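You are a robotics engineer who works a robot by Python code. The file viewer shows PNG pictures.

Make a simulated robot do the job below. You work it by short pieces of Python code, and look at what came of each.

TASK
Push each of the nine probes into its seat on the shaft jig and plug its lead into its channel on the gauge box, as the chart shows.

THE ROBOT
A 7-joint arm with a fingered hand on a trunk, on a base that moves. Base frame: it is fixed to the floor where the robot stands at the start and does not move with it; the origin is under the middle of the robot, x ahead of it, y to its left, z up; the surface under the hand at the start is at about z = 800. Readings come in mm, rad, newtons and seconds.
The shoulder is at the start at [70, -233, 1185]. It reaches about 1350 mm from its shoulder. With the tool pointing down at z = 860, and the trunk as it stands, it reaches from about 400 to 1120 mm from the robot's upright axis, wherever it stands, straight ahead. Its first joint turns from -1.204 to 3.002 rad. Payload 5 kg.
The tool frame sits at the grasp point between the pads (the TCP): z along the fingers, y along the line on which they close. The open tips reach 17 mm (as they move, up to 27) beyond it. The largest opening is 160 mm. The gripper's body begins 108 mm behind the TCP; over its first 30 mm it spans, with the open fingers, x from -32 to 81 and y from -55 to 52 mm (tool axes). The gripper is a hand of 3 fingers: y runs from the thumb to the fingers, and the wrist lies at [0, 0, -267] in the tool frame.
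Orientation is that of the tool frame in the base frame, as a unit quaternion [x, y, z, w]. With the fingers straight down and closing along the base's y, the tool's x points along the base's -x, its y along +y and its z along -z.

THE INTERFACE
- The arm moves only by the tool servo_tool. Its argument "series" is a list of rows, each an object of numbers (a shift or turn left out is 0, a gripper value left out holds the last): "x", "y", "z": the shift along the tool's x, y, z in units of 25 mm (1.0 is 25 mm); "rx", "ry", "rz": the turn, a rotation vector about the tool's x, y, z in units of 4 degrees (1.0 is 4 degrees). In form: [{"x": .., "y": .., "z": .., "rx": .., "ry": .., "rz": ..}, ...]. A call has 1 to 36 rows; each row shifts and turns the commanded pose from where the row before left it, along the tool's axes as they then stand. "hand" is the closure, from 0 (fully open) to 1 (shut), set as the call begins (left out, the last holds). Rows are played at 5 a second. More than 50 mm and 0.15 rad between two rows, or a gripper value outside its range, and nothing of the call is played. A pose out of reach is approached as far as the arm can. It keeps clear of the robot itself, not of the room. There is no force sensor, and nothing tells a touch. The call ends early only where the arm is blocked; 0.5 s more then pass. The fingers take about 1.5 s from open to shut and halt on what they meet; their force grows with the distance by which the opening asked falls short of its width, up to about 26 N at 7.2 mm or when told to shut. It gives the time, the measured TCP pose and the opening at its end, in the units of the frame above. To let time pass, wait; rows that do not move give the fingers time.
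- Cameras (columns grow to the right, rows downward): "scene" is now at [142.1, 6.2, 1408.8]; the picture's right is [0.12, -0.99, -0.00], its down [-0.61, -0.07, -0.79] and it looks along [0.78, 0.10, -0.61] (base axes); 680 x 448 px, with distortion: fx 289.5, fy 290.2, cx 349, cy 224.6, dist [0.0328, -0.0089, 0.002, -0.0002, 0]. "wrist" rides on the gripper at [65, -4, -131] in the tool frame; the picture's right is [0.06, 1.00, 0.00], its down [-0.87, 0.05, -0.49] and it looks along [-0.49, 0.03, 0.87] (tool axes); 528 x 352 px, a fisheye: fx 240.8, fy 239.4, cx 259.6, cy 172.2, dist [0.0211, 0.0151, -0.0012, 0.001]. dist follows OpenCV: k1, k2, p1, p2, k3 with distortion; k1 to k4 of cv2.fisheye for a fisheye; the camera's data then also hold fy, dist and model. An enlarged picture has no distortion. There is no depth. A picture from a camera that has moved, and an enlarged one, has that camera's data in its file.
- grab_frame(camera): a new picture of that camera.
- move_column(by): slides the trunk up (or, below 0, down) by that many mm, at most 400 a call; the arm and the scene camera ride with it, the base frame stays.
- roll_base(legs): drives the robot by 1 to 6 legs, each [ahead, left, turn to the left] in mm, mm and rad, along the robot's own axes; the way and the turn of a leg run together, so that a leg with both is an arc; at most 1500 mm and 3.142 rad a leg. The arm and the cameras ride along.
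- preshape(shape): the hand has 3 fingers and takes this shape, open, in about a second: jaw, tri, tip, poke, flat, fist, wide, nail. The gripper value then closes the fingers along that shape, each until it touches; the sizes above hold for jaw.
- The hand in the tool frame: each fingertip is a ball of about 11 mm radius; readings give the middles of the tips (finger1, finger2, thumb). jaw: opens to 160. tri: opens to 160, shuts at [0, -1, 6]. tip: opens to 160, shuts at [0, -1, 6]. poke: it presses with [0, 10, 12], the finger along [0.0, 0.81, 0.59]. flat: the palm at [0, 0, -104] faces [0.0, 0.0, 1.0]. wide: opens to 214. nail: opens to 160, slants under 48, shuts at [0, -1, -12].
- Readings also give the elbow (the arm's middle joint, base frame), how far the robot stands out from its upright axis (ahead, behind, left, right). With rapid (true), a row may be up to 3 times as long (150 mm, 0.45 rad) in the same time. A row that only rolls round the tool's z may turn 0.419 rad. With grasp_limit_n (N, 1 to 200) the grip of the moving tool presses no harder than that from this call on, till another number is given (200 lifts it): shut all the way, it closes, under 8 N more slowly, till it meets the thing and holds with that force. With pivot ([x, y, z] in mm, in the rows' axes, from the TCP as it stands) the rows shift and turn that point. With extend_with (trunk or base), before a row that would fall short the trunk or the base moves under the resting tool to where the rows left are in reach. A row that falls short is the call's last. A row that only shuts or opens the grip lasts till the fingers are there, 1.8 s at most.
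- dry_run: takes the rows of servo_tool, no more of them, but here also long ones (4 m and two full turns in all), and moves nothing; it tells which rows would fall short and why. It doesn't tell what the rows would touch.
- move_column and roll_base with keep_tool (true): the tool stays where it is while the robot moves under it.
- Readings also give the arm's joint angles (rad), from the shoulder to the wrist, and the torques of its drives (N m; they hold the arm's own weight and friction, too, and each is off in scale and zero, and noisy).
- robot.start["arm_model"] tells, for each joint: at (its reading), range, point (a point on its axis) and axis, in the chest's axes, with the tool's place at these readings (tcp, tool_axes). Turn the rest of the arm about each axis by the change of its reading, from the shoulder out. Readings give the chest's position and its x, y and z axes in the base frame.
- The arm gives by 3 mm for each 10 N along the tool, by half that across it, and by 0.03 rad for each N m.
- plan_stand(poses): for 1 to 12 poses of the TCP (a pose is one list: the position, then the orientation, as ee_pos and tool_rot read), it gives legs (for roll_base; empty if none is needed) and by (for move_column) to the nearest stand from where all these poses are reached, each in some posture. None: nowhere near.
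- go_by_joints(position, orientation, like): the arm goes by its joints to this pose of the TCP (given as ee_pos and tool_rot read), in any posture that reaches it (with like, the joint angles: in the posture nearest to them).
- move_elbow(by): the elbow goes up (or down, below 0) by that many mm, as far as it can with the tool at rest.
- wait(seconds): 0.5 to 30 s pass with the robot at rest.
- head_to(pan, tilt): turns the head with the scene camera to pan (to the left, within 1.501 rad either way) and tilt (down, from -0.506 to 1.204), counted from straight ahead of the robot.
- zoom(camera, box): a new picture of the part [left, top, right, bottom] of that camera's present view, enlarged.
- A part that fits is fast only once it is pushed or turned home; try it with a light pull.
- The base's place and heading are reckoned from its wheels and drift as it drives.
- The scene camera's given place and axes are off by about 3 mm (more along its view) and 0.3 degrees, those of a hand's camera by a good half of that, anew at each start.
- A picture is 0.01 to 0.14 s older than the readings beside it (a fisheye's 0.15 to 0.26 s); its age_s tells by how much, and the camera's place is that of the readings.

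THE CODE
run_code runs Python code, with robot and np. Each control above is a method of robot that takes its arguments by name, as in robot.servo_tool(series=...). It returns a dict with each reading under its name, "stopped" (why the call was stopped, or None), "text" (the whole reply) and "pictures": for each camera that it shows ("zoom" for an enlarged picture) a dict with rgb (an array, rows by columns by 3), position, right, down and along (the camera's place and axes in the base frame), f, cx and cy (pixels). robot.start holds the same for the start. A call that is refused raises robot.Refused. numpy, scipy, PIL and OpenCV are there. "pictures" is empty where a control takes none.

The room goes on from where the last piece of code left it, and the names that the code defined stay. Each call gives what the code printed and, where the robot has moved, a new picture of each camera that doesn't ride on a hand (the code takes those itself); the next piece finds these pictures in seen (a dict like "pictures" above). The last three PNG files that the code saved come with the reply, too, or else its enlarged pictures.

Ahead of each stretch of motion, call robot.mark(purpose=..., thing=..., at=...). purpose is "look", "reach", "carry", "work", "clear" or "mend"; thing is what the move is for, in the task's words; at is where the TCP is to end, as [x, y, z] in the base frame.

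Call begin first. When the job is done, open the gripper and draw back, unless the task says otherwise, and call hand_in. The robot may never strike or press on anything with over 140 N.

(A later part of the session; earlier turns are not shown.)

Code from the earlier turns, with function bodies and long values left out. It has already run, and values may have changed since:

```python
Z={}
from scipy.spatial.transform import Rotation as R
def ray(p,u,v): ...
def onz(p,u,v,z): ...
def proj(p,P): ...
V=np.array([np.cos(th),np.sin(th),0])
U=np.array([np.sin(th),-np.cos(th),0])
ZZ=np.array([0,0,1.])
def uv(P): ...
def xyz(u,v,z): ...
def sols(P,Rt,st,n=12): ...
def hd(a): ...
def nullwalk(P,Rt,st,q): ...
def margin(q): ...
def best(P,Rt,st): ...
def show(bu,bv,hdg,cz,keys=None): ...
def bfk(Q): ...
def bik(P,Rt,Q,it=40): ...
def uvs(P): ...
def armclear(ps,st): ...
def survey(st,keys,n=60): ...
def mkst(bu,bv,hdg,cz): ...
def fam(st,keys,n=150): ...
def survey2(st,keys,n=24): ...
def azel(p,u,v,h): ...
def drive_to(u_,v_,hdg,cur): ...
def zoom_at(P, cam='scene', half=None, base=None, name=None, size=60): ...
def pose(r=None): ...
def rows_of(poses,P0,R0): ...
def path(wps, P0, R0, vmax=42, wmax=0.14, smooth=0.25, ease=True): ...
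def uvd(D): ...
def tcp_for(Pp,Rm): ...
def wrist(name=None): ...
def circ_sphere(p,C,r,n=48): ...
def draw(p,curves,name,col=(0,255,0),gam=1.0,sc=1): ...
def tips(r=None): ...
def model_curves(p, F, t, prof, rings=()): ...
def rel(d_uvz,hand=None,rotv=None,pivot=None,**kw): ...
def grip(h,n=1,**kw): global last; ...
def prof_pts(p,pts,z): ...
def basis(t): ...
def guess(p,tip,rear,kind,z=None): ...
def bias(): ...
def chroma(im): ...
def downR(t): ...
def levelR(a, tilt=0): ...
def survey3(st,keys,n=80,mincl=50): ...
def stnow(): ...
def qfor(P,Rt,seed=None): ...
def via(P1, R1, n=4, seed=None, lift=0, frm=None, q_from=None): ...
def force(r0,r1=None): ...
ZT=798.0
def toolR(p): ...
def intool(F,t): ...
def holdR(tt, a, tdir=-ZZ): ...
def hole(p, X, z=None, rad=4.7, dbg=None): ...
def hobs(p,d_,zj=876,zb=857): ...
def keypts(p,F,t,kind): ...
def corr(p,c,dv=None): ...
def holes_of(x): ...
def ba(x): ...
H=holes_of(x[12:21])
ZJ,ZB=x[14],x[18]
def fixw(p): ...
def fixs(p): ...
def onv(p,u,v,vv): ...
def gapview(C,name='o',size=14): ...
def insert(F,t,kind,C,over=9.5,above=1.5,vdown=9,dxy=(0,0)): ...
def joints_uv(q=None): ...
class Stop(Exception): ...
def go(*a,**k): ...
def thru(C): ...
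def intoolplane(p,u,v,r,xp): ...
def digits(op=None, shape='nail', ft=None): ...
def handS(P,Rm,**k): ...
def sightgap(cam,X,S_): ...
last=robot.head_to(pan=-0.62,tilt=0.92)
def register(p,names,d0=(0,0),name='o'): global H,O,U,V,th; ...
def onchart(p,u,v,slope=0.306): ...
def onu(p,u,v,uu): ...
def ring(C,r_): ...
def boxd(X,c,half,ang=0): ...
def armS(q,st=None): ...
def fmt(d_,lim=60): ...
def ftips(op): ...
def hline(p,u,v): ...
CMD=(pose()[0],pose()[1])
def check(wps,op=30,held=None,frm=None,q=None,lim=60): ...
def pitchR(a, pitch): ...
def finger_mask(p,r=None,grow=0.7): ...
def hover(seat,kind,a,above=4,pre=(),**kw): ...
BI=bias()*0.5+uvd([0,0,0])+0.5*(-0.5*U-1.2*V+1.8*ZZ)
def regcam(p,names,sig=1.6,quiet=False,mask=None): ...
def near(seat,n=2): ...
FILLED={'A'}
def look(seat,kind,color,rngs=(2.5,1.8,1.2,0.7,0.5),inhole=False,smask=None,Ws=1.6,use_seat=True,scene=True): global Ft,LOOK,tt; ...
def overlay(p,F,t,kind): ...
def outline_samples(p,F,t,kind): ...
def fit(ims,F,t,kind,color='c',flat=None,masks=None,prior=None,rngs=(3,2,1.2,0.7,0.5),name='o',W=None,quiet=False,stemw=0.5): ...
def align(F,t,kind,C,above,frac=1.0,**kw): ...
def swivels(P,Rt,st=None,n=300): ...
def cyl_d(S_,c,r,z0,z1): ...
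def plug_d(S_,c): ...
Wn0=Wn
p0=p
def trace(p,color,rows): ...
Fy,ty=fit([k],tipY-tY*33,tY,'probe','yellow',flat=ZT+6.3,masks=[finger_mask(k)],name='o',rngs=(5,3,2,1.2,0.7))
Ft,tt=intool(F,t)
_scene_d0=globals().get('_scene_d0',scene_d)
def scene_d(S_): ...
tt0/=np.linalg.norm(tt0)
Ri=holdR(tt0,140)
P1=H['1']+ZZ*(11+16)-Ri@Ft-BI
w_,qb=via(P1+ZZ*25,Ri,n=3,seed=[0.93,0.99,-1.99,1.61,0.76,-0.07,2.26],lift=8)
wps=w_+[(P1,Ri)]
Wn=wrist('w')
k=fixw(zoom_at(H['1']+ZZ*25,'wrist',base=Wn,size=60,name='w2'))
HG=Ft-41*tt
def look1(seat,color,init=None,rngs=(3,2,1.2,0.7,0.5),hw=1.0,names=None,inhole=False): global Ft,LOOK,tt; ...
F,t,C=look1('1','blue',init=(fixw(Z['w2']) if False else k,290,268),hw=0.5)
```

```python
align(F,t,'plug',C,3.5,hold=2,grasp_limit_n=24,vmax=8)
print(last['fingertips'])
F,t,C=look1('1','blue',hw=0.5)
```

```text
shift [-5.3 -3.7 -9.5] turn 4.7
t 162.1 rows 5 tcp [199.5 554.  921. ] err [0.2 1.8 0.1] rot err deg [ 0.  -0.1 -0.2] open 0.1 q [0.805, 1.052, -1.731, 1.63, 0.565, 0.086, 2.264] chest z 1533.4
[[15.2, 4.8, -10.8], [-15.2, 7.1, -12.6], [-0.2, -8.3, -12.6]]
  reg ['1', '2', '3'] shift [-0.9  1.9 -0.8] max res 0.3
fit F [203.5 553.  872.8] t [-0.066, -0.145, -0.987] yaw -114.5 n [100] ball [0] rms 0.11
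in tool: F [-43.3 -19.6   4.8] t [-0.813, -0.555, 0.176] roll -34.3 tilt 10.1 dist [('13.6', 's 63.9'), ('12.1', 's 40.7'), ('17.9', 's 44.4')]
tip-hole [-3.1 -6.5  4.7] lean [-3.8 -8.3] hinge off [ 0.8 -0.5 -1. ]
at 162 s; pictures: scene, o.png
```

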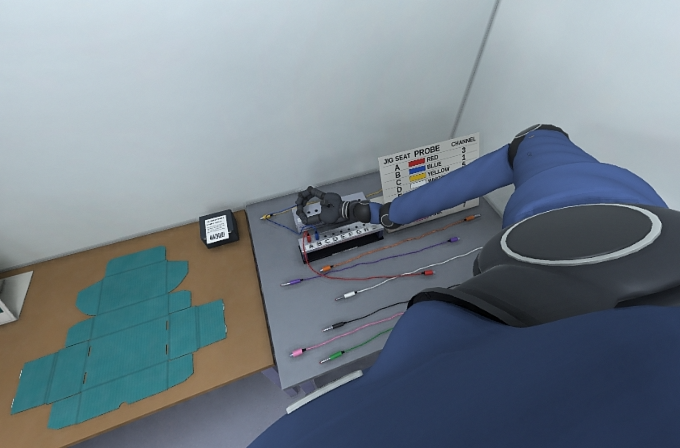

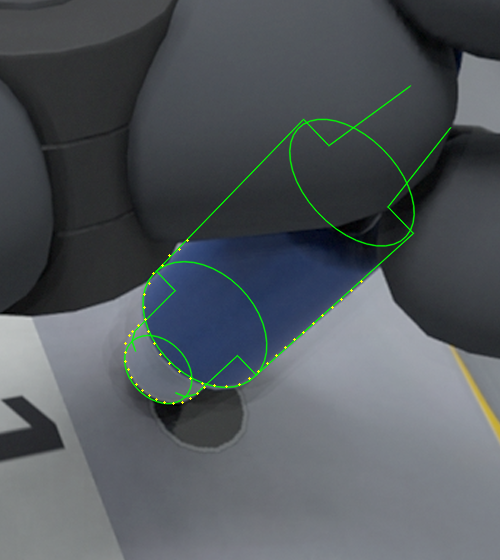

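```python
Ri=holdR(tt,140);P1=H['1']-Ri@Ft;S_=handS(P1,Ri,ft=last['fingertips']);print(fmt(scene_d(S_),80))
align(F,t,'plug',C,2.5,hold=2,vmax=8)
F,t,C=look1('1','blue',hw=0.5)
```

```text
{'table': 67, 'box': 17, 'jig': 11, 'probes': 33}
shift [ 3.1  6.5 -2.2] turn 9.1
t 163.2 rows 5 tcp [201.6 551.8 919.7] err [3.1 1.5 1.3] rot err deg [ 0.  -0.  -0.1] open 0.1 q [0.78, 1.035, -1.738, 1.616, 0.642, 0.08, 2.11] chest z 1533.4
  reg ['1', '2', '3'] shift [-0.7  2.6 -1.3] max res 0.5
fit F [206.9 557.1 871.1] t [-0.011, -0.012, -1.0] yaw -133.5 n [102] ball [0] rms 0.13
in tool: F [-42.2 -21.6   5.6] t [-0.805, -0.567, 0.177] roll -35.2 tilt 10.2 dist [('12.6', 's 64.1'), ('13.6', 's 41.2'), ('17.0', 's 44.6')]
tip-hole [ 0.9 -0.9  2.9] lean [-0.6 -0.7] hinge off [-0.7 -1.2 -1.3]
at 163 s; pictures: scene, o.png
```

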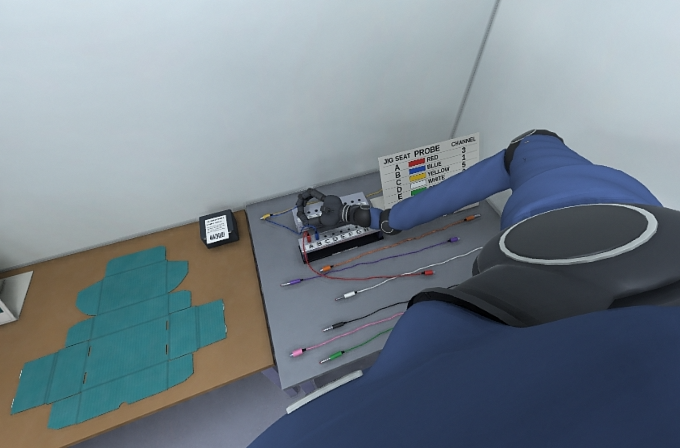

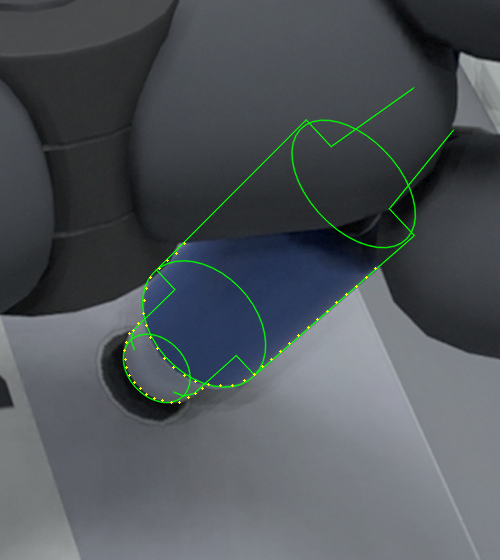

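```python
robot.mark(purpose='work',thing='push blue plug into channel 1',at=[float(x) for x in pose()[0]-ZZ*14])
r0=last;P0,R0=CMD;D=-0.6*U+0.6*V
go([(P0+D-ZZ*1,R0),(P0+D-ZZ*9,R0)],vmax=4,hold=1);print(force(r0))
F,t,C=look1('1','blue',hw=0.3,names=['2','3'])
```

```text
t 164.4 rows 5 tcp [198.4 552.3 914.4] err [0.6 1.4 5. ] rot err deg [ 0.1 -0.2 -0. ] open 0.1 q [0.773, 1.025, -1.733, 1.6, 0.646, 0.086, 2.11] chest z 1532.5
[ 0.5 -0.3 12.1]
  reg ['2', '3'] shift [-1.2  1.2 -1.6] max res 0.4
fit F [204.9 559.4 867.4] t [-0.007, 0.009, -1.0] yaw 127.9 n [97] ball [0] rms 0.09
in tool: F [-42.6 -17.5   6.1] t [-0.813, -0.552, 0.185] roll -34.2 tilt 10.7 dist [('15.2', 's 62.9'), ('13.0', 's 40.2'), ('19.7', 's 43.3')]
tip-hole [-1.   1.7 -0.8] lean [-0.4  0.5] hinge off [0.8 1.3 0.6]
at 164 s; pictures: scene, o.png
```

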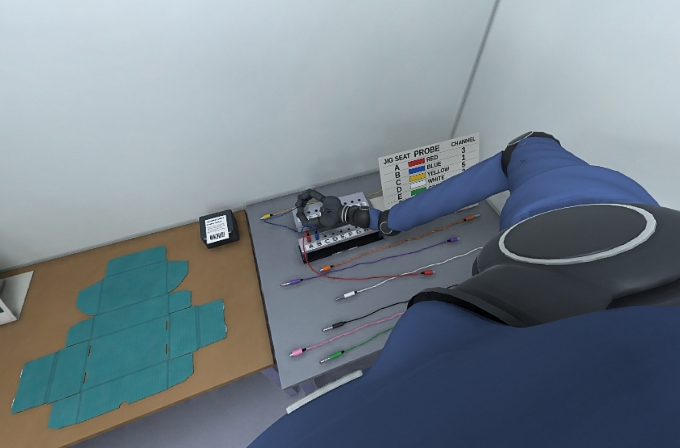

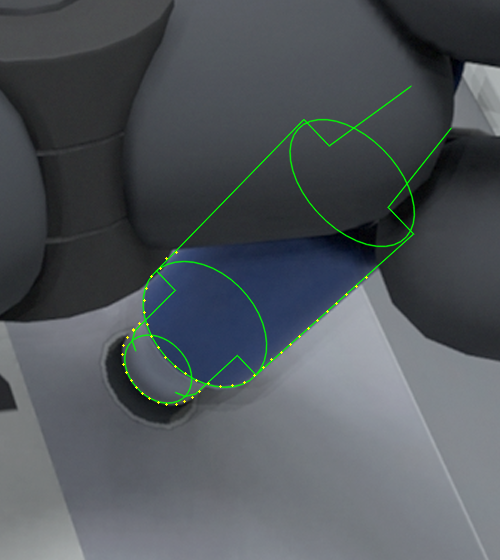

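```python
Wn=wrist();g=fixw(zoom_at(H['1']+ZZ*3,'wrist',base=Wn,size=13));g['position']=g['position']+LOOK[2]
draw(g,[],'o',gam=0.55,sc=1.5)
draw(g,[proj(g,ring(H['1'],5.8)),proj(g,ring(H['1'],5.0))]+overlay(g,F,t,'plug'),'o2',gam=0.55,sc=1.5)
g2=fixw(zoom_at(H['2'],'wrist',base=Wn,size=11));g2['position']=g2['position']+LOOK[2]
draw(g2,[proj(g2,ring(H['2'],5.8))],'o3',gam=0.4,sc=1.2)
print(uvd(g['position']-H['1']))
```

```text
[  58.  -112.   130.1]
at 164 s; pictures: o.png, o2.png, o3.png
```

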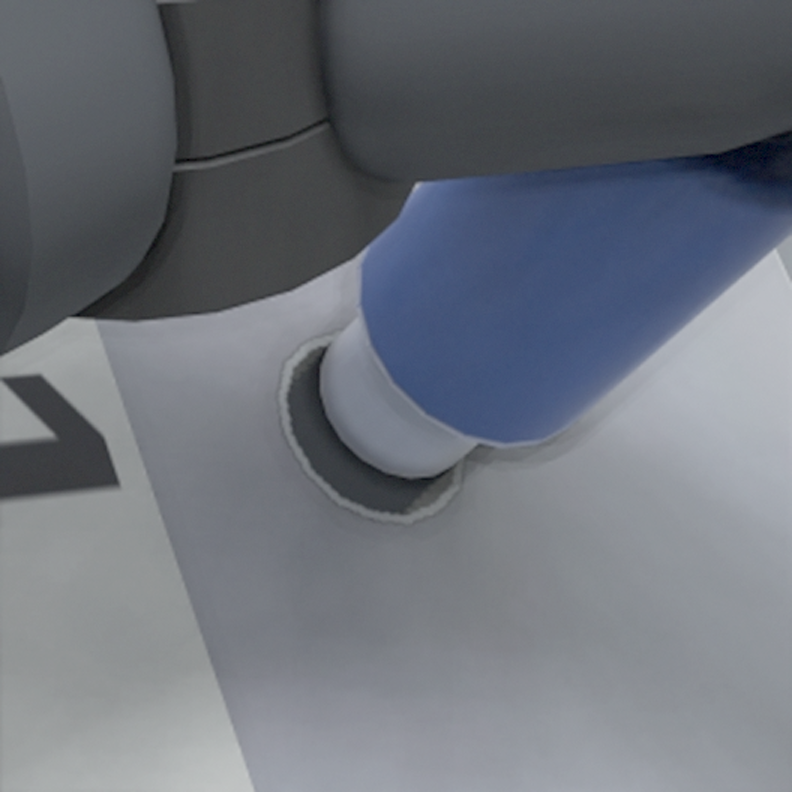

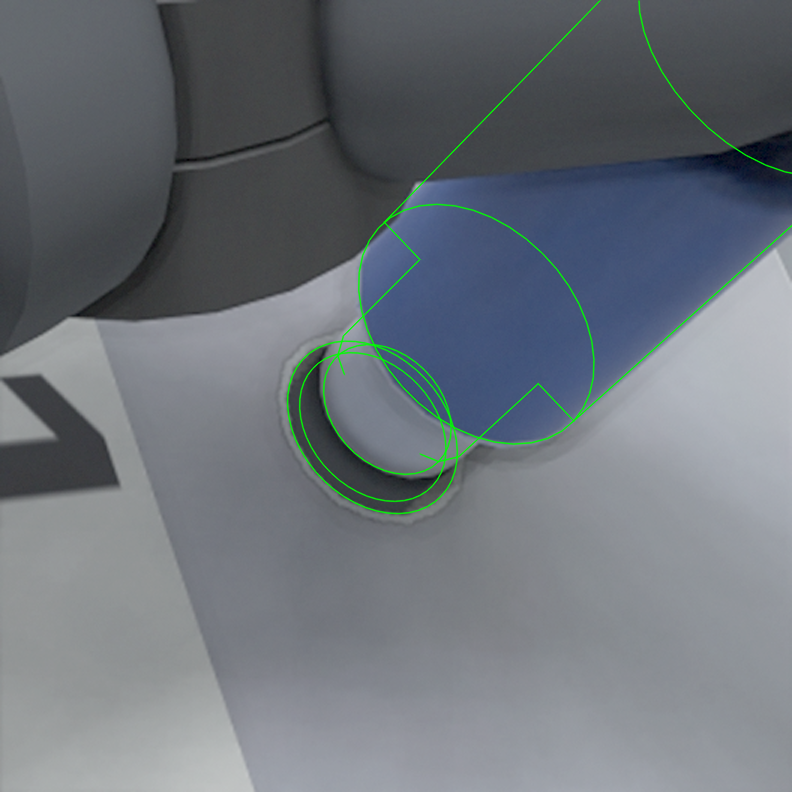

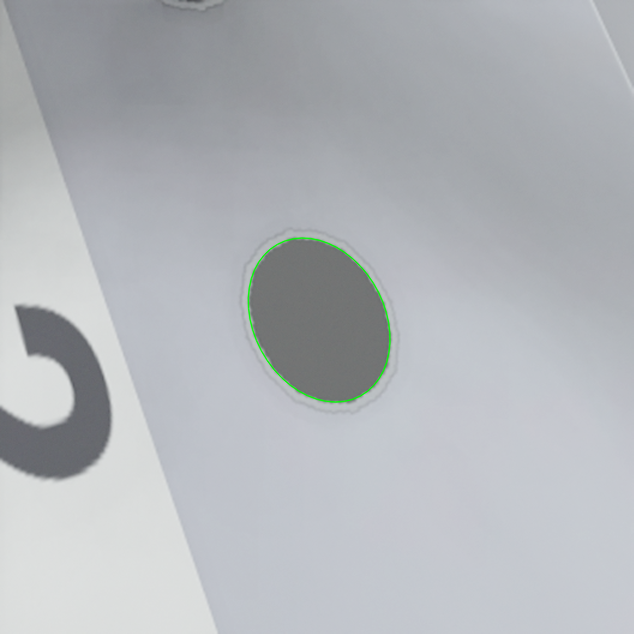

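```python
robot.mark(purpose='mend',thing='centre blue plug on channel 1',at=[float(x) for x in pose()[0]])
P0,R0=CMD;D=0.8*U-1.9*V
go([(P0+ZZ*6,R0),(P0+ZZ*6+D,R0),(P0+D-ZZ*1,R0)],vmax=3.5,hold=1);print(force(r0))
F,t,C=look1('1','blue',hw=0.3,names=['2','3'])
g=fixw(zoom_at(H['1']+ZZ*3,'wrist',size=13));draw(g,[],'o2',gam=0.55,sc=1.2)
```

```text
t 165.9 rows 7 tcp [200.2 549.9 912.9] err [1.6 0.9 4.5] rot err deg [ 0.3 -0.3 -0. ] open 0.1 q [0.777, 1.023, -1.749, 1.597, 0.66, 0.087, 2.11] chest z 1535.1
[ 2.8 -0.7 15.5]
  reg ['2', '3'] shift [-0.6  2.2 -0.8] max res 0.3
fit F [204.5 559.1 866.3] t [-0.066, 0.06, -0.996] yaw 137.8 n [79] ball [0] rms 0.06
in tool: F [-42.  -18.4   8.7] t [-0.799, -0.543, 0.258] roll -34.2 tilt 14.9 dist [('13.2', 's 63.6'), ('13.2', 's 41.6'), ('17.4', 's 45.5')]
tip-hole [-2.1  1.9 -1.9] lean [-3.8  3.4] hinge off [ 0.5  0.2 -0.1]
at 166 s; pictures: scene, o.png, o2.png
```

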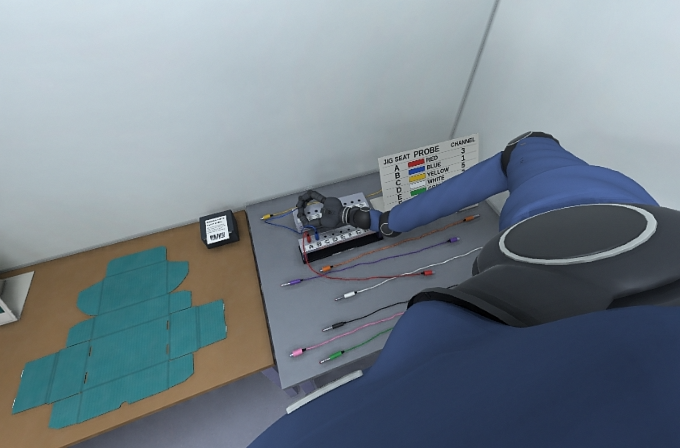

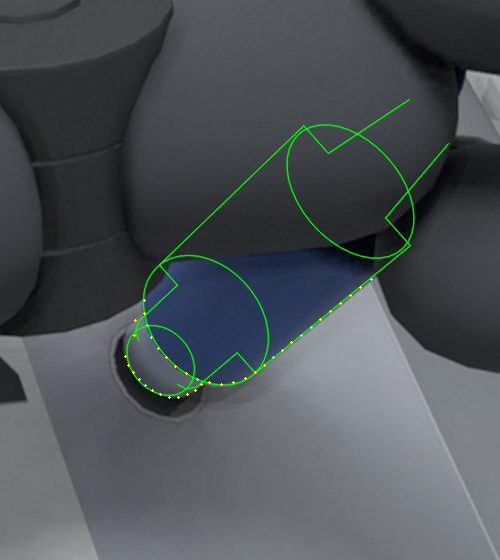

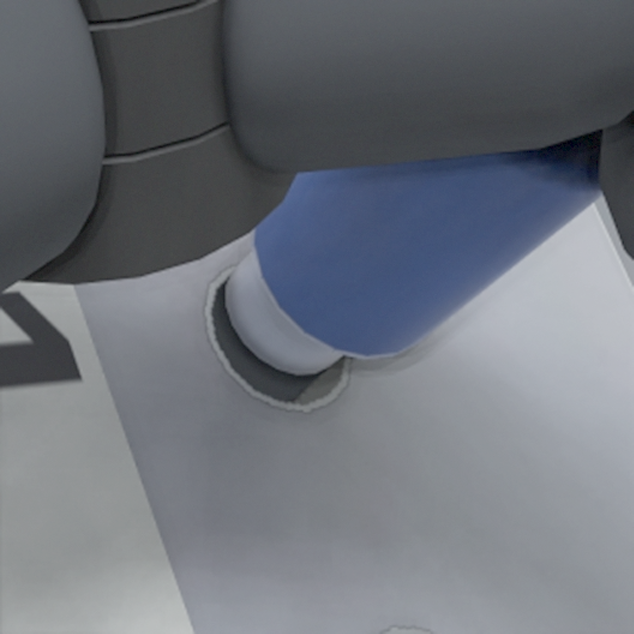

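```python
rel([0,0,10.5],vmax=6,hold=2);print(force(r0))
F,t,C=look1('1','blue',hw=0.5,names=['2','3'])
g=fixw(zoom_at(H['1']+ZZ*3,'wrist',size=13));draw(g,[],'o2',gam=0.55,sc=1.2)
```

```text
t 167.2 rows 6 tcp [200.7 550.6 918.9] err [2.  1.7 0. ] rot err deg [ 0.1  0.1 -0.1] open 0.1 q [0.78, 1.033, -1.744, 1.616, 0.648, 0.08, 2.11] chest z 1535.4
[-0.1  0.2 -0.3]
  reg ['2', '3'] shift [-0.8  2.6 -1. ] max res 0.4
fit F [201.5 560.2 872.3] t [-0.123, 0.069, -0.99] yaw 150.7 n [32] ball [0] rms 0.06
in tool: F [-40.2 -19.5  11.3] t [-0.772, -0.555, 0.311] roll -35.7 tilt 18.1 dist [('12.4', 's 63.6'), ('13.9', 's 42.0'), ('18.4', 's 44.5')]
tip-hole [-5.7  3.1  4.2] lean [-7.1  4. ] hinge off [-0.5 -0.2  0. ]
at 167 s; pictures: scene, o.png, o2.png
```

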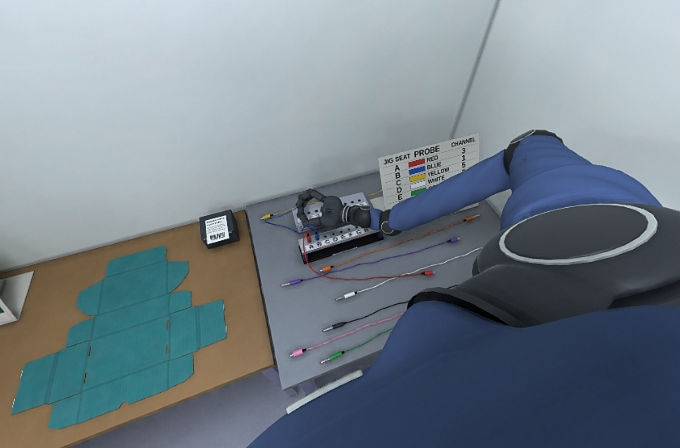

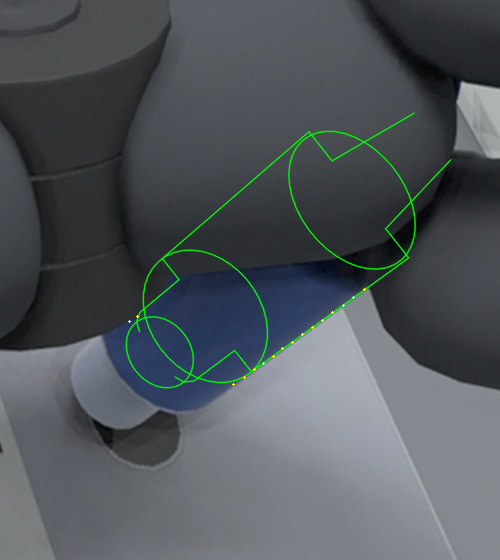

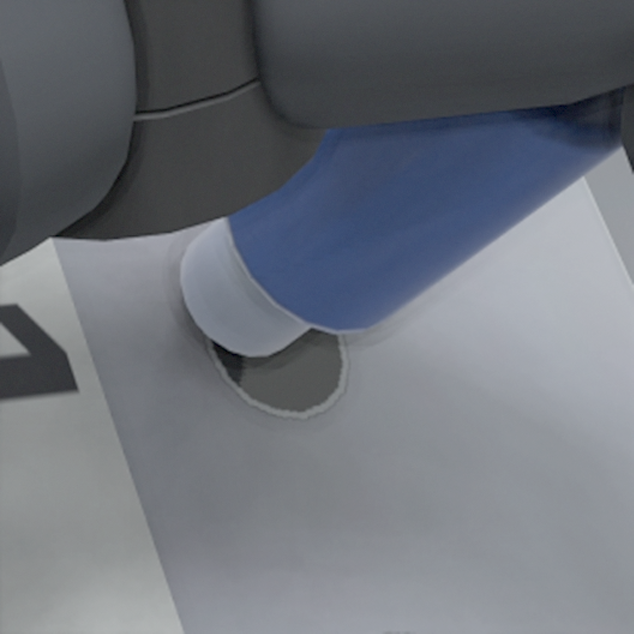

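```python
kB=LOOK[0][0];P,Rm=pose()
g=fixw(zoom_at(H['1']+ZZ*3,'wrist',size=13))
Ft,tt=np.array([-42.2,-21.6,5.6]),np.array([-0.805,-0.567,0.177])
F,t,C=look1('1','blue',init=(g,335/1.2,235/1.2),hw=0.4,names=['2','3','4'],rngs=(4,3,2,1.2,0.7,0.5));print(last['fingertips'])
```

```text
reg ['2', '3'] shift [-0.8  2.6 -1. ] max res 0.4
[array([ 16.5, -37.4,  -3.3]), array([ -2.1,  -3.2, -40.8])]
fit F [204.3 552.6 872.2] t [-0.051, -0.112, -0.992] yaw -114.6 n [89] ball [0] rms 0.07
in tool: F [-39.2 -23.5   4.4] t [-0.749, -0.648, 0.141] roll -40.9 tilt 8.1 dist [('15.4', 's 61.7'), ('14.1', 's 40.8'), ('18.6', 's 41.3')]
tip-hole [-2.2 -6.5  4.1] lean [-2.9 -6.4] hinge off [-0.6 -0.3 -0. ]
[[15.1, 5.5, -11.4], [-15.4, 8.4, -12.4], [-0.1, -8.7, -13.0]]
at 167 s; pictures: o.png
```

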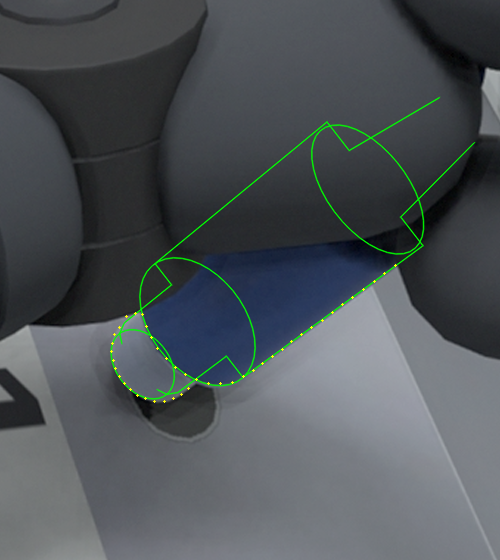

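```python
Ri=holdR(tt,140);P1=H['1']-Ri@Ft;S_=handS(P1,Ri,ft=last['fingertips']);print(fmt(scene_d(S_),80))
align(F,t,'plug',C,3.0,hold=2,vmax=8)
F,t,C=look1('1','blue',hw=0.4,names=['2','3','4'])
```

```text
{'table': 58, 'box': 10, 'jig': 2, 'probes': 36}
shift [ 2.2  6.5 -1.1] turn 7.1
t 168.3 rows 5 tcp [198.8 549.1 917.1] err [ 0.8  0.  -0.3] rot err deg [ 0.3  0.  -0.1] open 0.1 q [0.763, 1.016, -1.747, 1.595, 0.705, 0.086, 1.993] chest z 1535.4
  reg ['2', '3'] shift [-1.2  2.9 -1.6] max res 0.6
fit F [206.6 558.7 870.6] t [0.014, 0.033, -0.999] yaw 66.8 n [87] ball [0] rms 0.08
in tool: F [-41.1 -20.9   4. ] t [-0.77, -0.621, 0.148] roll -38.9 tilt 8.5 dist [('16.0', 's 62.0'), ('12.4', 's 40.4'), ('19.5', 's 41.7')]
tip-hole [0.9 1.2 2.4] lean [0.8 1.9] hinge off [1.1 0.5 0.2]
at 168 s; pictures: scene, o.png
```

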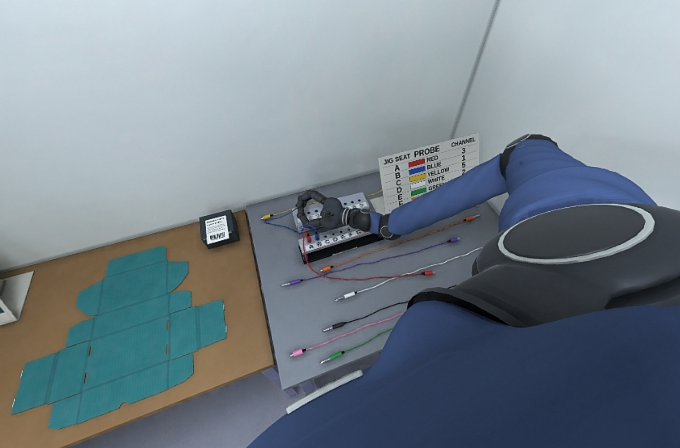

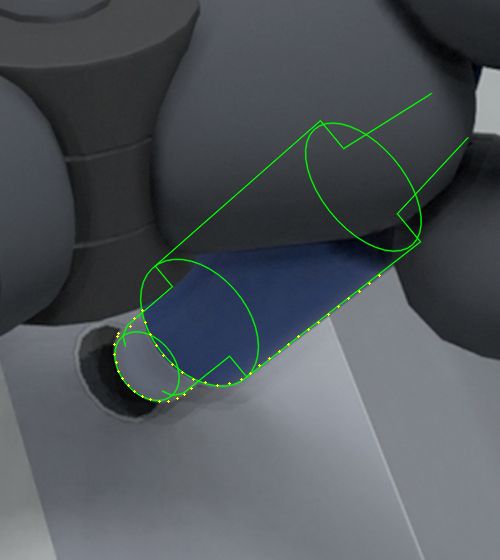

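```python
r0=last
rel([-0.9,-1.4,-2.0],vmax=3,hold=1);print(force(r0))
F,t,C=look1('1','blue',hw=0.4,names=['2','3','4'])
g=fixw(zoom_at(H['1']+ZZ*3,'wrist',size=13));draw(g,[],'o2',gam=0.55,sc=1.2)
```

```text
t 169.2 rows 4 tcp [198.4 548.7 914.3] err [ 1.4  1.  -1.1] rot err deg [ 0.3  0.  -0.1] open 0.1 q [0.759, 1.014, -1.745, 1.595, 0.707, 0.084, 1.991] chest z 1535.4
[-0.1  0.6 -0.5]
  reg ['2', '3'] shift [-0.8  3.1 -0.5] max res 0.5
fit F [204.9 558.3 869.1] t [0.005, 0.037, -0.999] yaw 81.7 n [86] ball [0] rms 0.06
in tool: F [-40.  -21.7   5.1] t [-0.767, -0.622, 0.158] roll -39.0 tilt 9.1 dist [('15.2', 's 61.8'), ('13.7', 's 40.4'), ('19.0', 's 41.6')]
tip-hole [-0.9  0.8  0.8] lean [0.3 2.1] hinge off [-0.3  0.2  0.3]
at 169 s; pictures: scene, o.png, o2.png
```

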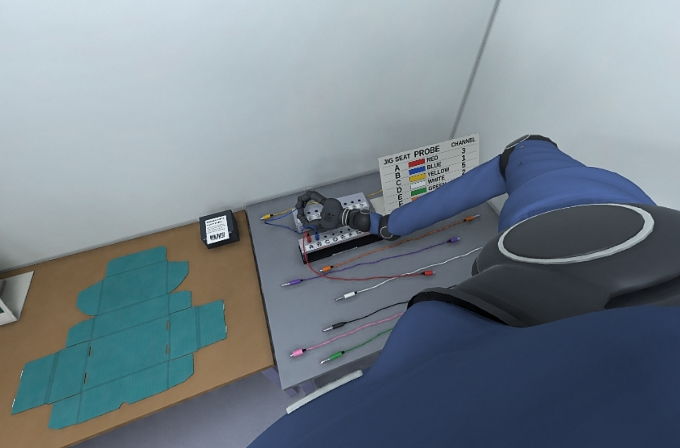

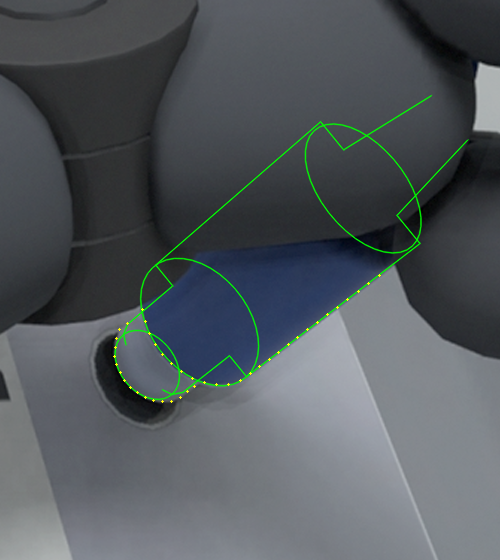

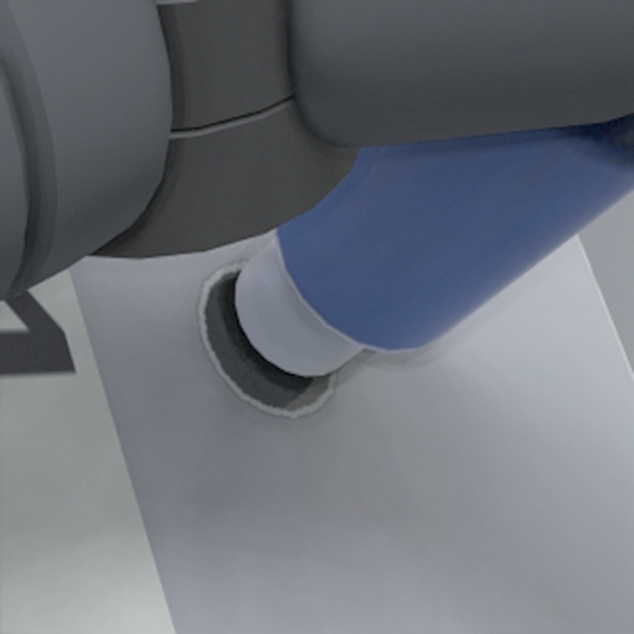

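```python
robot.mark(purpose='work',thing='push blue plug into channel 1',at=[float(x) for x in pose()[0]-ZZ*12])
P0,R0=CMD;D=0.7*U-1.0*V
go([(P0+D,R0),(P0+D-ZZ*0.5,R0),(P0+D-ZZ*6,R0)],vmax=2.5,hold=1);print(force(r0))
F,t,C=look1('1','blue',hw=0.4,names=['2','3','4'])
g=fixw(zoom_at(H['1']+ZZ*3,'wrist',size=13));draw(g,[],'o2',gam=0.55,sc=1.2)
```

```text
t 170.8 rows 6 tcp [197.  548.5 912. ] err [-0.7  1.8  2.6] rot err deg [ 0.3  0.  -0.1] open 0.1 q [0.752, 1.007, -1.744, 1.585, 0.712, 0.089, 1.99] chest z 1535.4
[0.  0.5 3.7]
  reg ['2', '3'] shift [-0.8  1.7 -1.7] max res 0.4
fit F [206.7 555.1 864.9] t [0.035, -0.01, -0.999] yaw -15.8 n [67] ball [0] rms 0.11
in tool: F [-41.4 -21.8   1.7] t [-0.763, -0.638, 0.105] roll -39.9 tilt 6.0 dist [('16.7', 's 61.9'), ('11.8', 's 40.6'), ('19.5', 's 41.5')]
tip-hole [ 1.2 -2.9 -3.3] lean [ 2.  -0.6] hinge off [ 1.7  0.4 -0.3]
at 171 s; pictures: scene, o.png, o2.png
```

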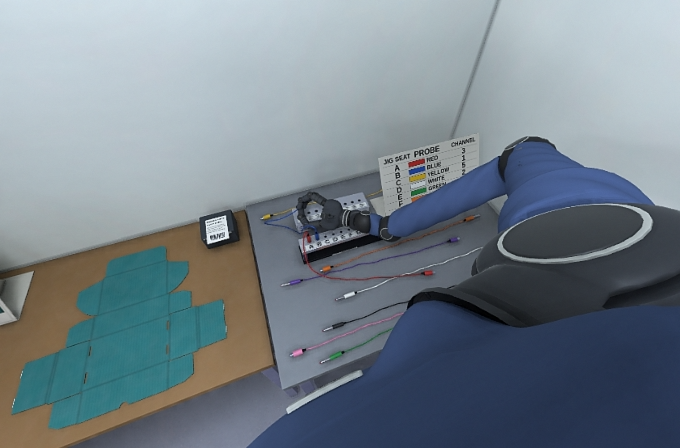

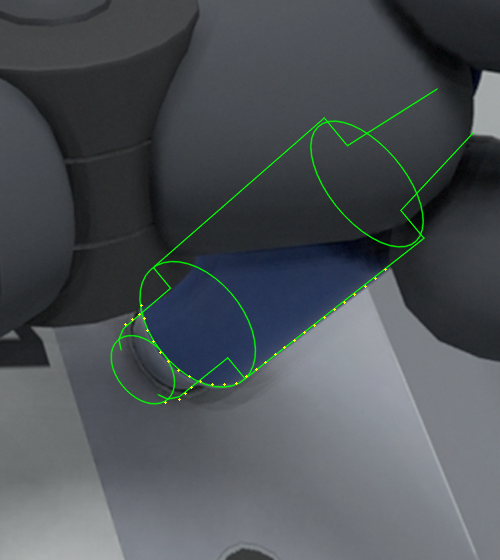

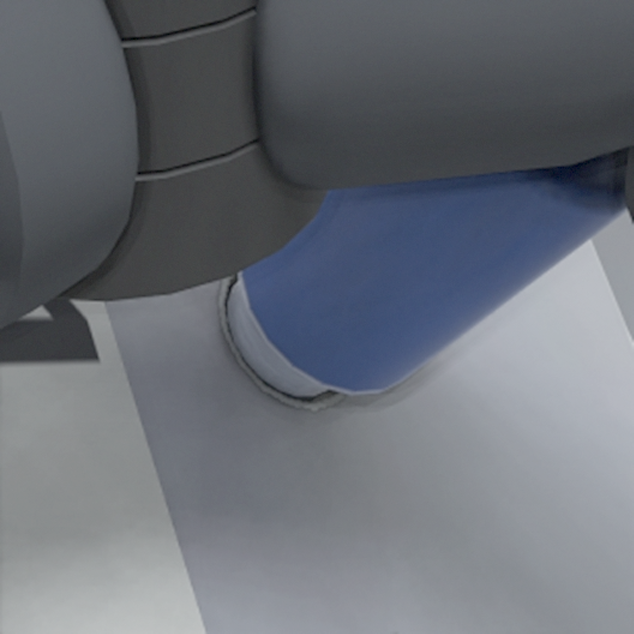

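```python
rel([0,0,-8],vmax=3,hold=1);print(force(r0),last['fingertips'])
def plugdepth(seat,color,names,hw=0.0,name='o'):
    # body only; the axis goes through the hole
    global Ft,tt
    P,Rm=pose();Wn=wrist()
    wide=fixw(zoom_at(H[seat]+U*25+ZZ*5,'wrist',base=Wn,size=70));wide=regcam(wide,names,mask=finger_mask(wide,grow=4));sh=wide.get('shift',np.zeros(3))
    g=fixw(zoom_at(H[seat]+ZZ*5,'wrist',base=Wn,size=14));g['position']=g['position']+sh
    draw(g,[proj(g,ring(H[seat],8))],name,gam=0.55,sc=1.2);return g
g=plugdepth('1','blue',['2','3'])
```

```text
t 172.1 rows 6 tcp [197.8 548.8 906.1] err [0.1 2.1 4.7] rot err deg [ 0.2 -0.2  0.1] open 0.1 q [0.761, 0.998, -1.765, 1.569, 0.728, 0.091, 1.997] chest z 1533.9
[-0.6  0.9  9.6] [[15.1, 5.5, -11.4], [-15.1, 8.2, -10.2], [-0.2, -7.1, -12.3]]
  reg ['2', '3'] shift [-1.3  2.1 -1.8] max res 0.5
at 172 s; pictures: scene, o.png
```

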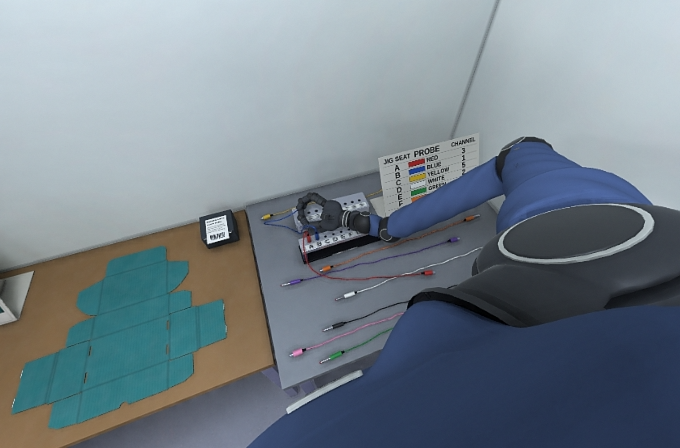

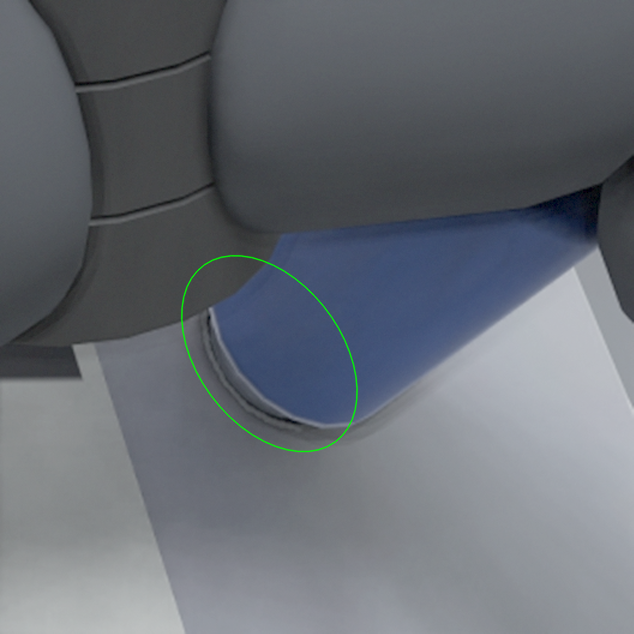

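```python
P,Rm=pose();print(fmt(scene_d(handS(P,Rm,ft=last['fingertips'])),60))
ax=np.cross(ZZ,hd(140))  # positive turn tips the nose down
print(uvd(R.from_rotvec(ax*0.05).apply(Rm[:,2])*100),uvd(Rm[:,2]*100))
rel([0,0,-6],rotv=ax*np.radians(3),pivot=H['1']+ZZ*43,vmax=2.5,hold=1);print(force(r0),last['fingertips'])
g=plugdepth('1','blue',['2','3'])
```

```text
{'box': 15, 'jig': 4, 'probes': 28}
[-73.3  65.5 -18.6] [-73.9  66.  -13.7]
t 173.4 rows 5 tcp [199.1 548.4 899.6] err [1.6 1.5 4.2] rot err deg [ 0.2 -0.3 -0.2] open 0.1 q [0.778, 1.009, -1.77, 1.59, 0.67, 0.052, 1.99] chest z 1533.9
[-0.5  2.3  9.2] [[16.0, 6.0, -11.2], [-14.9, 11.7, -10.3], [-0.2, -7.1, -12.3]]
  reg ['2', '3'] shift [-1.6  1.9 -0.9] max res 0.3
at 173 s; pictures: scene, o.png
```

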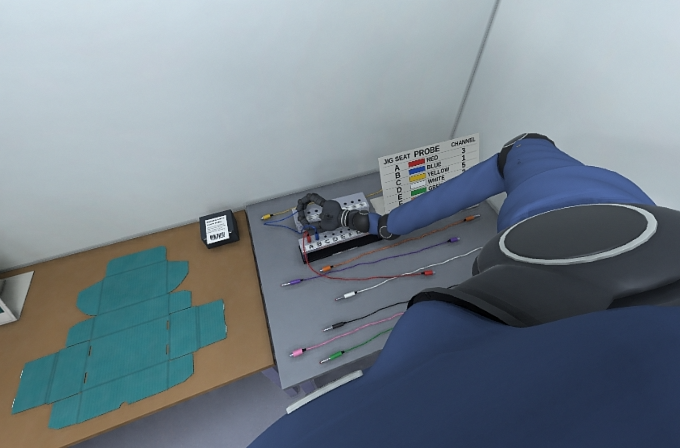

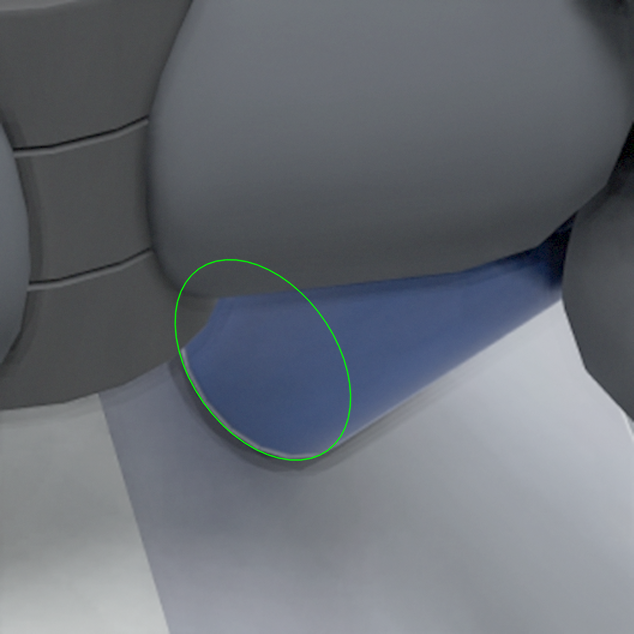

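```python
rel([0,0,-4.5],vmax=2.5,hold=1);print(force(r0),last['fingertips'])
P,Rm=pose();print(fmt(scene_d(handS(P,Rm,ft=last['fingertips'])),60))
g=plugdepth('1','blue',['2','3'])
```

```text
t 174.7 rows 5 tcp [199.6 549.7 898.9] err [2.1 2.8 8. ] rot err deg [ 0.  -0.4 -0.2] open 0.1 q [0.777, 1.005, -1.766, 1.585, 0.67, 0.056, 1.99] chest z 1534.3
[-1.4  1.6 17.5] [[16.0, 6.0, -11.2], [-14.9, 11.7, -10.3], [0.2, -7.2, -12.3]]
{'table': 58, 'box': 10, 'jig': 4, 'probes': 29}
  reg ['2', '3'] shift [-1.2  2.4 -3.1] max res 0.6
at 175 s; pictures: scene, o.png
```

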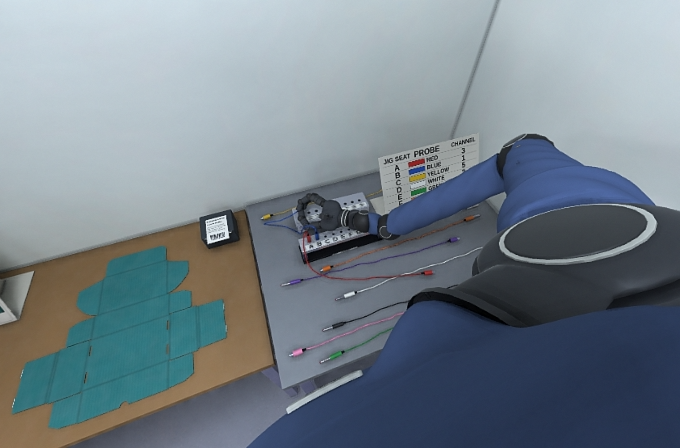

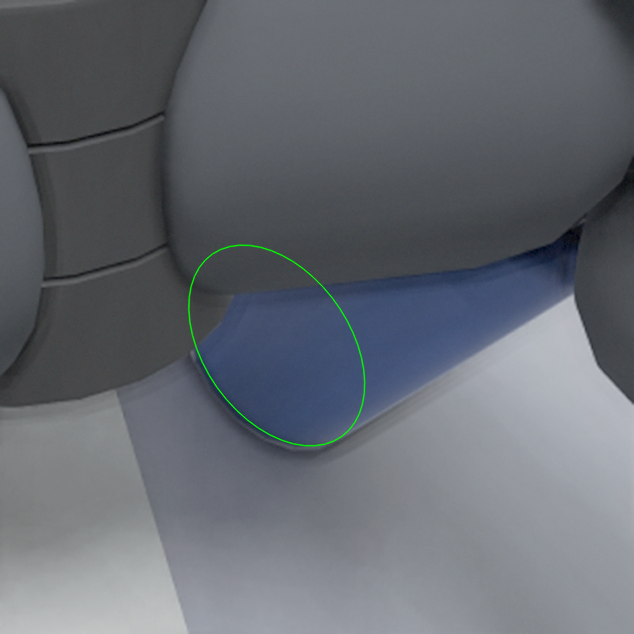

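```python
P0,R0=CMD
go([(P0-ZZ*1.5,R0)],vmax=2.5,hold=0);print(force(r0))
go([(P0+ZZ*7,R0)],vmax=7,hold=0,grasp_limit_n=8);print(force(r0))
go([(P0+ZZ*10,R0)],vmax=3,hold=1);print(force(r0),last['fingertips'])
g=plugdepth('1','blue',['2','3'])
```

```text
t 175.4 rows 3 tcp [199.5 549.7 898.7] err [2.  2.8 9.3] rot err deg [ 0.2 -0.5 -0.3] open 0.1 q [0.775, 1.005, -1.766, 1.583, 0.67, 0.056, 1.99] chest z 1534.3
[-1.   1.5 19.9]
t 176.2 rows 3 tcp [199.6 550.2 898.1] err [2.1 3.3 0.2] rot err deg [-0.1 -0.2 -0.2] open 0.1 q [0.777, 1.012, -1.763, 1.595, 0.661, 0.052, 1.988] chest z 1534.5
[-1.1  3.7  2.7]
t 177.1 rows 4 tcp [198.8 549.7 899.4] err [ 1.3  2.8 -1.5] rot err deg [-0.  -0.1 -0.1] open 0.1 q [0.777, 1.014, -1.761, 1.599, 0.661, 0.051, 1.988] chest z 1534.8
[-0.5  3.3 -0.7] [[14.1, 5.1, -9.6], [-15.4, 9.7, -11.2], [0.5, -8.6, -12.2]]
  reg ['2', '3'] shift [-1.5  0.9 -1.6] max res 0.3
at 177 s; pictures: scene, o.png
```

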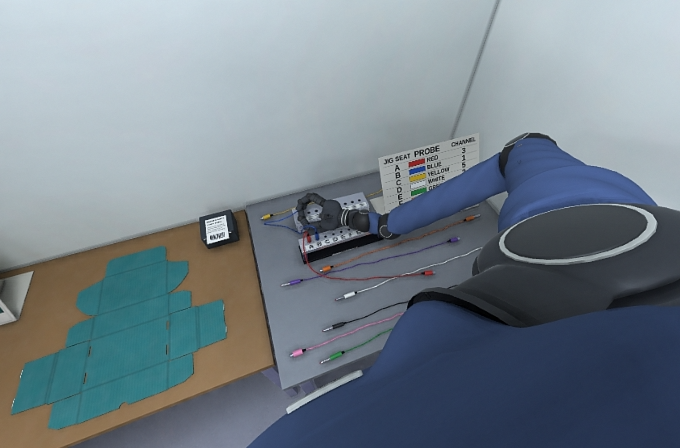

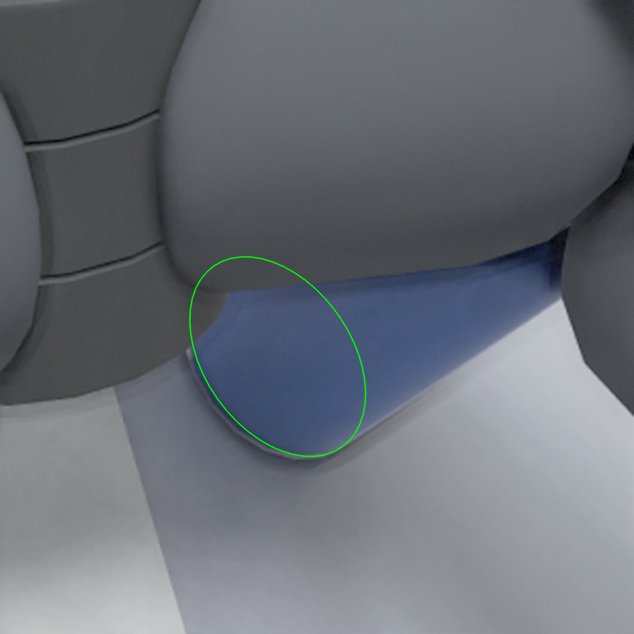

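```python
rel([0,0,3],vmax=3,hold=1);print(force(r0),last['fingertips'])
g=plugdepth('1','blue',['2','3'])
```

```text
t 178.0 rows 4 tcp [198.1 548.4 904.1] err [0.6 1.5 0.2] rot err deg [-0.  -0.1 -0.1] open 0.1 q [0.778, 1.018, -1.761, 1.606, 0.658, 0.049, 1.986] chest z 1534.8
[ 0.3  2.1 -2.1] [[14.1, 5.1, -9.6], [-15.1, 9.0, -11.3], [0.5, -8.6, -12.2]]
  reg ['2', '3'] shift [-1.   2.1 -2.4] max res 0.5
at 178 s; pictures: scene, o.png
```

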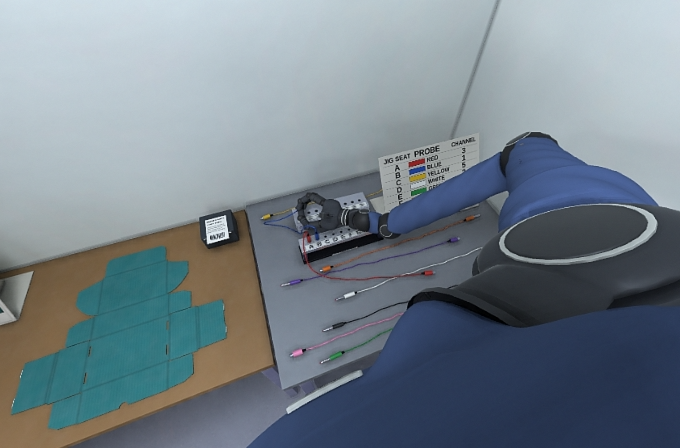

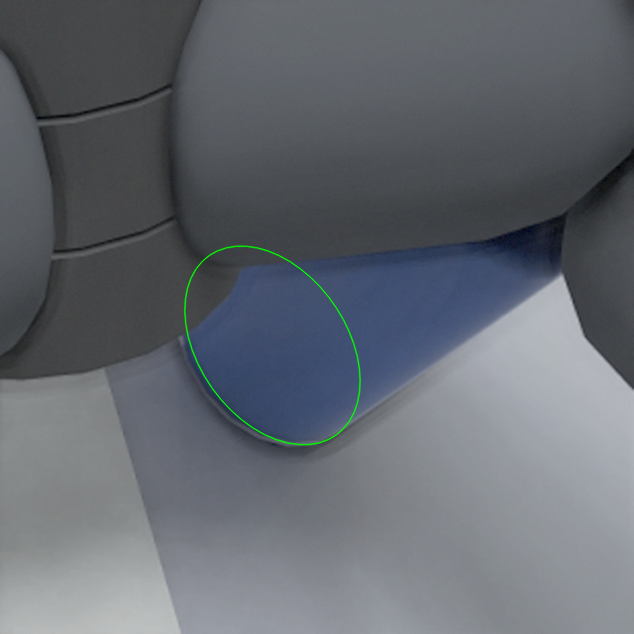

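```python
FILLED.add('1')
def onu(p,x,y,u_):
    o,d=ray(p,x,y);s=(u_-uv(o)[0])/(d@U);return o+s*d
for px in [(168,486),(100,483),(22,481)]: print(uv(onu(p0,*px,853)))
draw(fixw(Wn0),[],'o',gam=0.5,sc=2)
```

```text
[853.  566.1 798.3]
[853. 516. 798.]
[853.  459.5 798.8]
at 178 s; pictures: o.png
```

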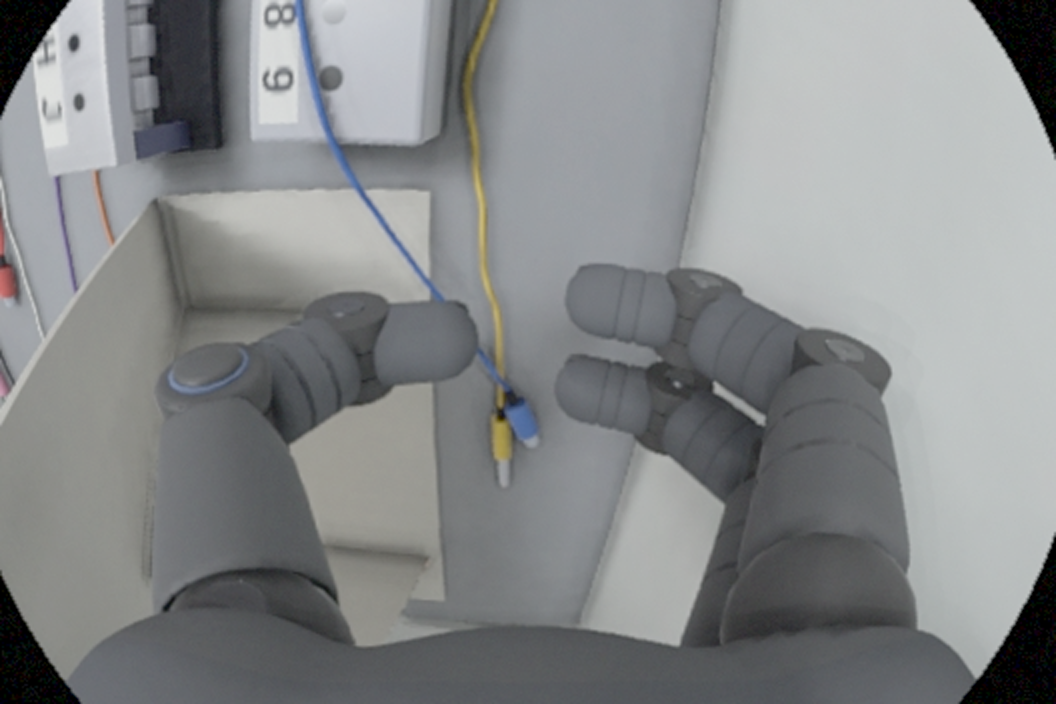

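```python
w0=fixw(Wn0)
for px in [(428,556),(410,598),(388,636)]: print(uv(onu(w0,px[0]/2,px[1]/2,853)))
print(uv(onz(w0,186/2,308/2,ZT+2)))
```

```text
[853.  564.5 796.4]
[853.  554.2 846.1]
[853.  541.  887.6]
[592.4 393.9 800. ]
at 178 s; pictures: none, as the robot has not moved
```

```python
_scene_d1=globals().get('_scene_d1',scene_d)
GP=np.array([xyz(u_,v_-dv,z_) for u_ in (594,855) for z_,v_ in zip(np.linspace(798,990,40),np.linspace(568,505,40)) for dv in (0,15,30,45)])
def scene_d(S_):
    out=_scene_d1(S_);out['prop']=(np.linalg.norm(S_[:,None,:3]-GP[None],axis=2).min(1)-S_[:,3]).min()-2;return out
P0,R0=CMD
ty_=hd(-7.6);Pg=Fy-ty_*28.5;Pg[2]=838
wps=[(P0-hd(140)*30+ZZ*16,R0),(xyz(290,510,990),pitchR(148,62)),(xyz(375,565,1000),pitchR(165,28)),(xyz(460,622,965),pitchR(174,3)),(xyz(590,628,925),downR(ty_)),(Pg+ZZ*45-U*8+V*3,downR(ty_)),(Pg,downR(ty_))]
check(wps,op=23,lim=100)
robot.mark(purpose='clear',thing='blue plug',at=[float(x) for x in wps[0][0]])
grip(0.86,grasp_limit_n=24)
go(wps[:1],vmax=25,hold=0)
Wn=wrist('w');p=fixs(zoom_at(xyz(200,540,880),'scene',size=160,name='s'))
```

```text
rows 22 hand {'table': 40, 'wall': 34, 'box': 20, 'jig': 9, 'chart': 25, 'probes': 12, 'plugs': 18, 'prop': 31} arm {'table': 115, 'wall': 64, 'jig': 38, 'chart': 40} joint margin 0.32 q end [1.27, 0.98, -1.95, 0.92, -0.96, 0.23, 2.0] elbow [ 668.  256. 1425.]
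t 179.3 open 21.2 [[14.4, 22.9, -11.3], [-14.8, 23.0, -11.4], [0.0, -23.2, -13.9]] tcp [198.8 548.2 904.5] tq [29.97, 19.38, 15.16, 6.75, 3.33, 0.77, 0.41] None
t 180.3 rows 3 tcp [222.2 529.7 920.1] err [1.7 2.1 0.2] rot err deg [-0.   0.1 -0.1] open 21.2 q [0.782, 1.075, -1.778, 1.667, 0.672, 0.049, 1.976] chest z 1534.9
at 180 s; pictures: scene, w.png, s.png
```

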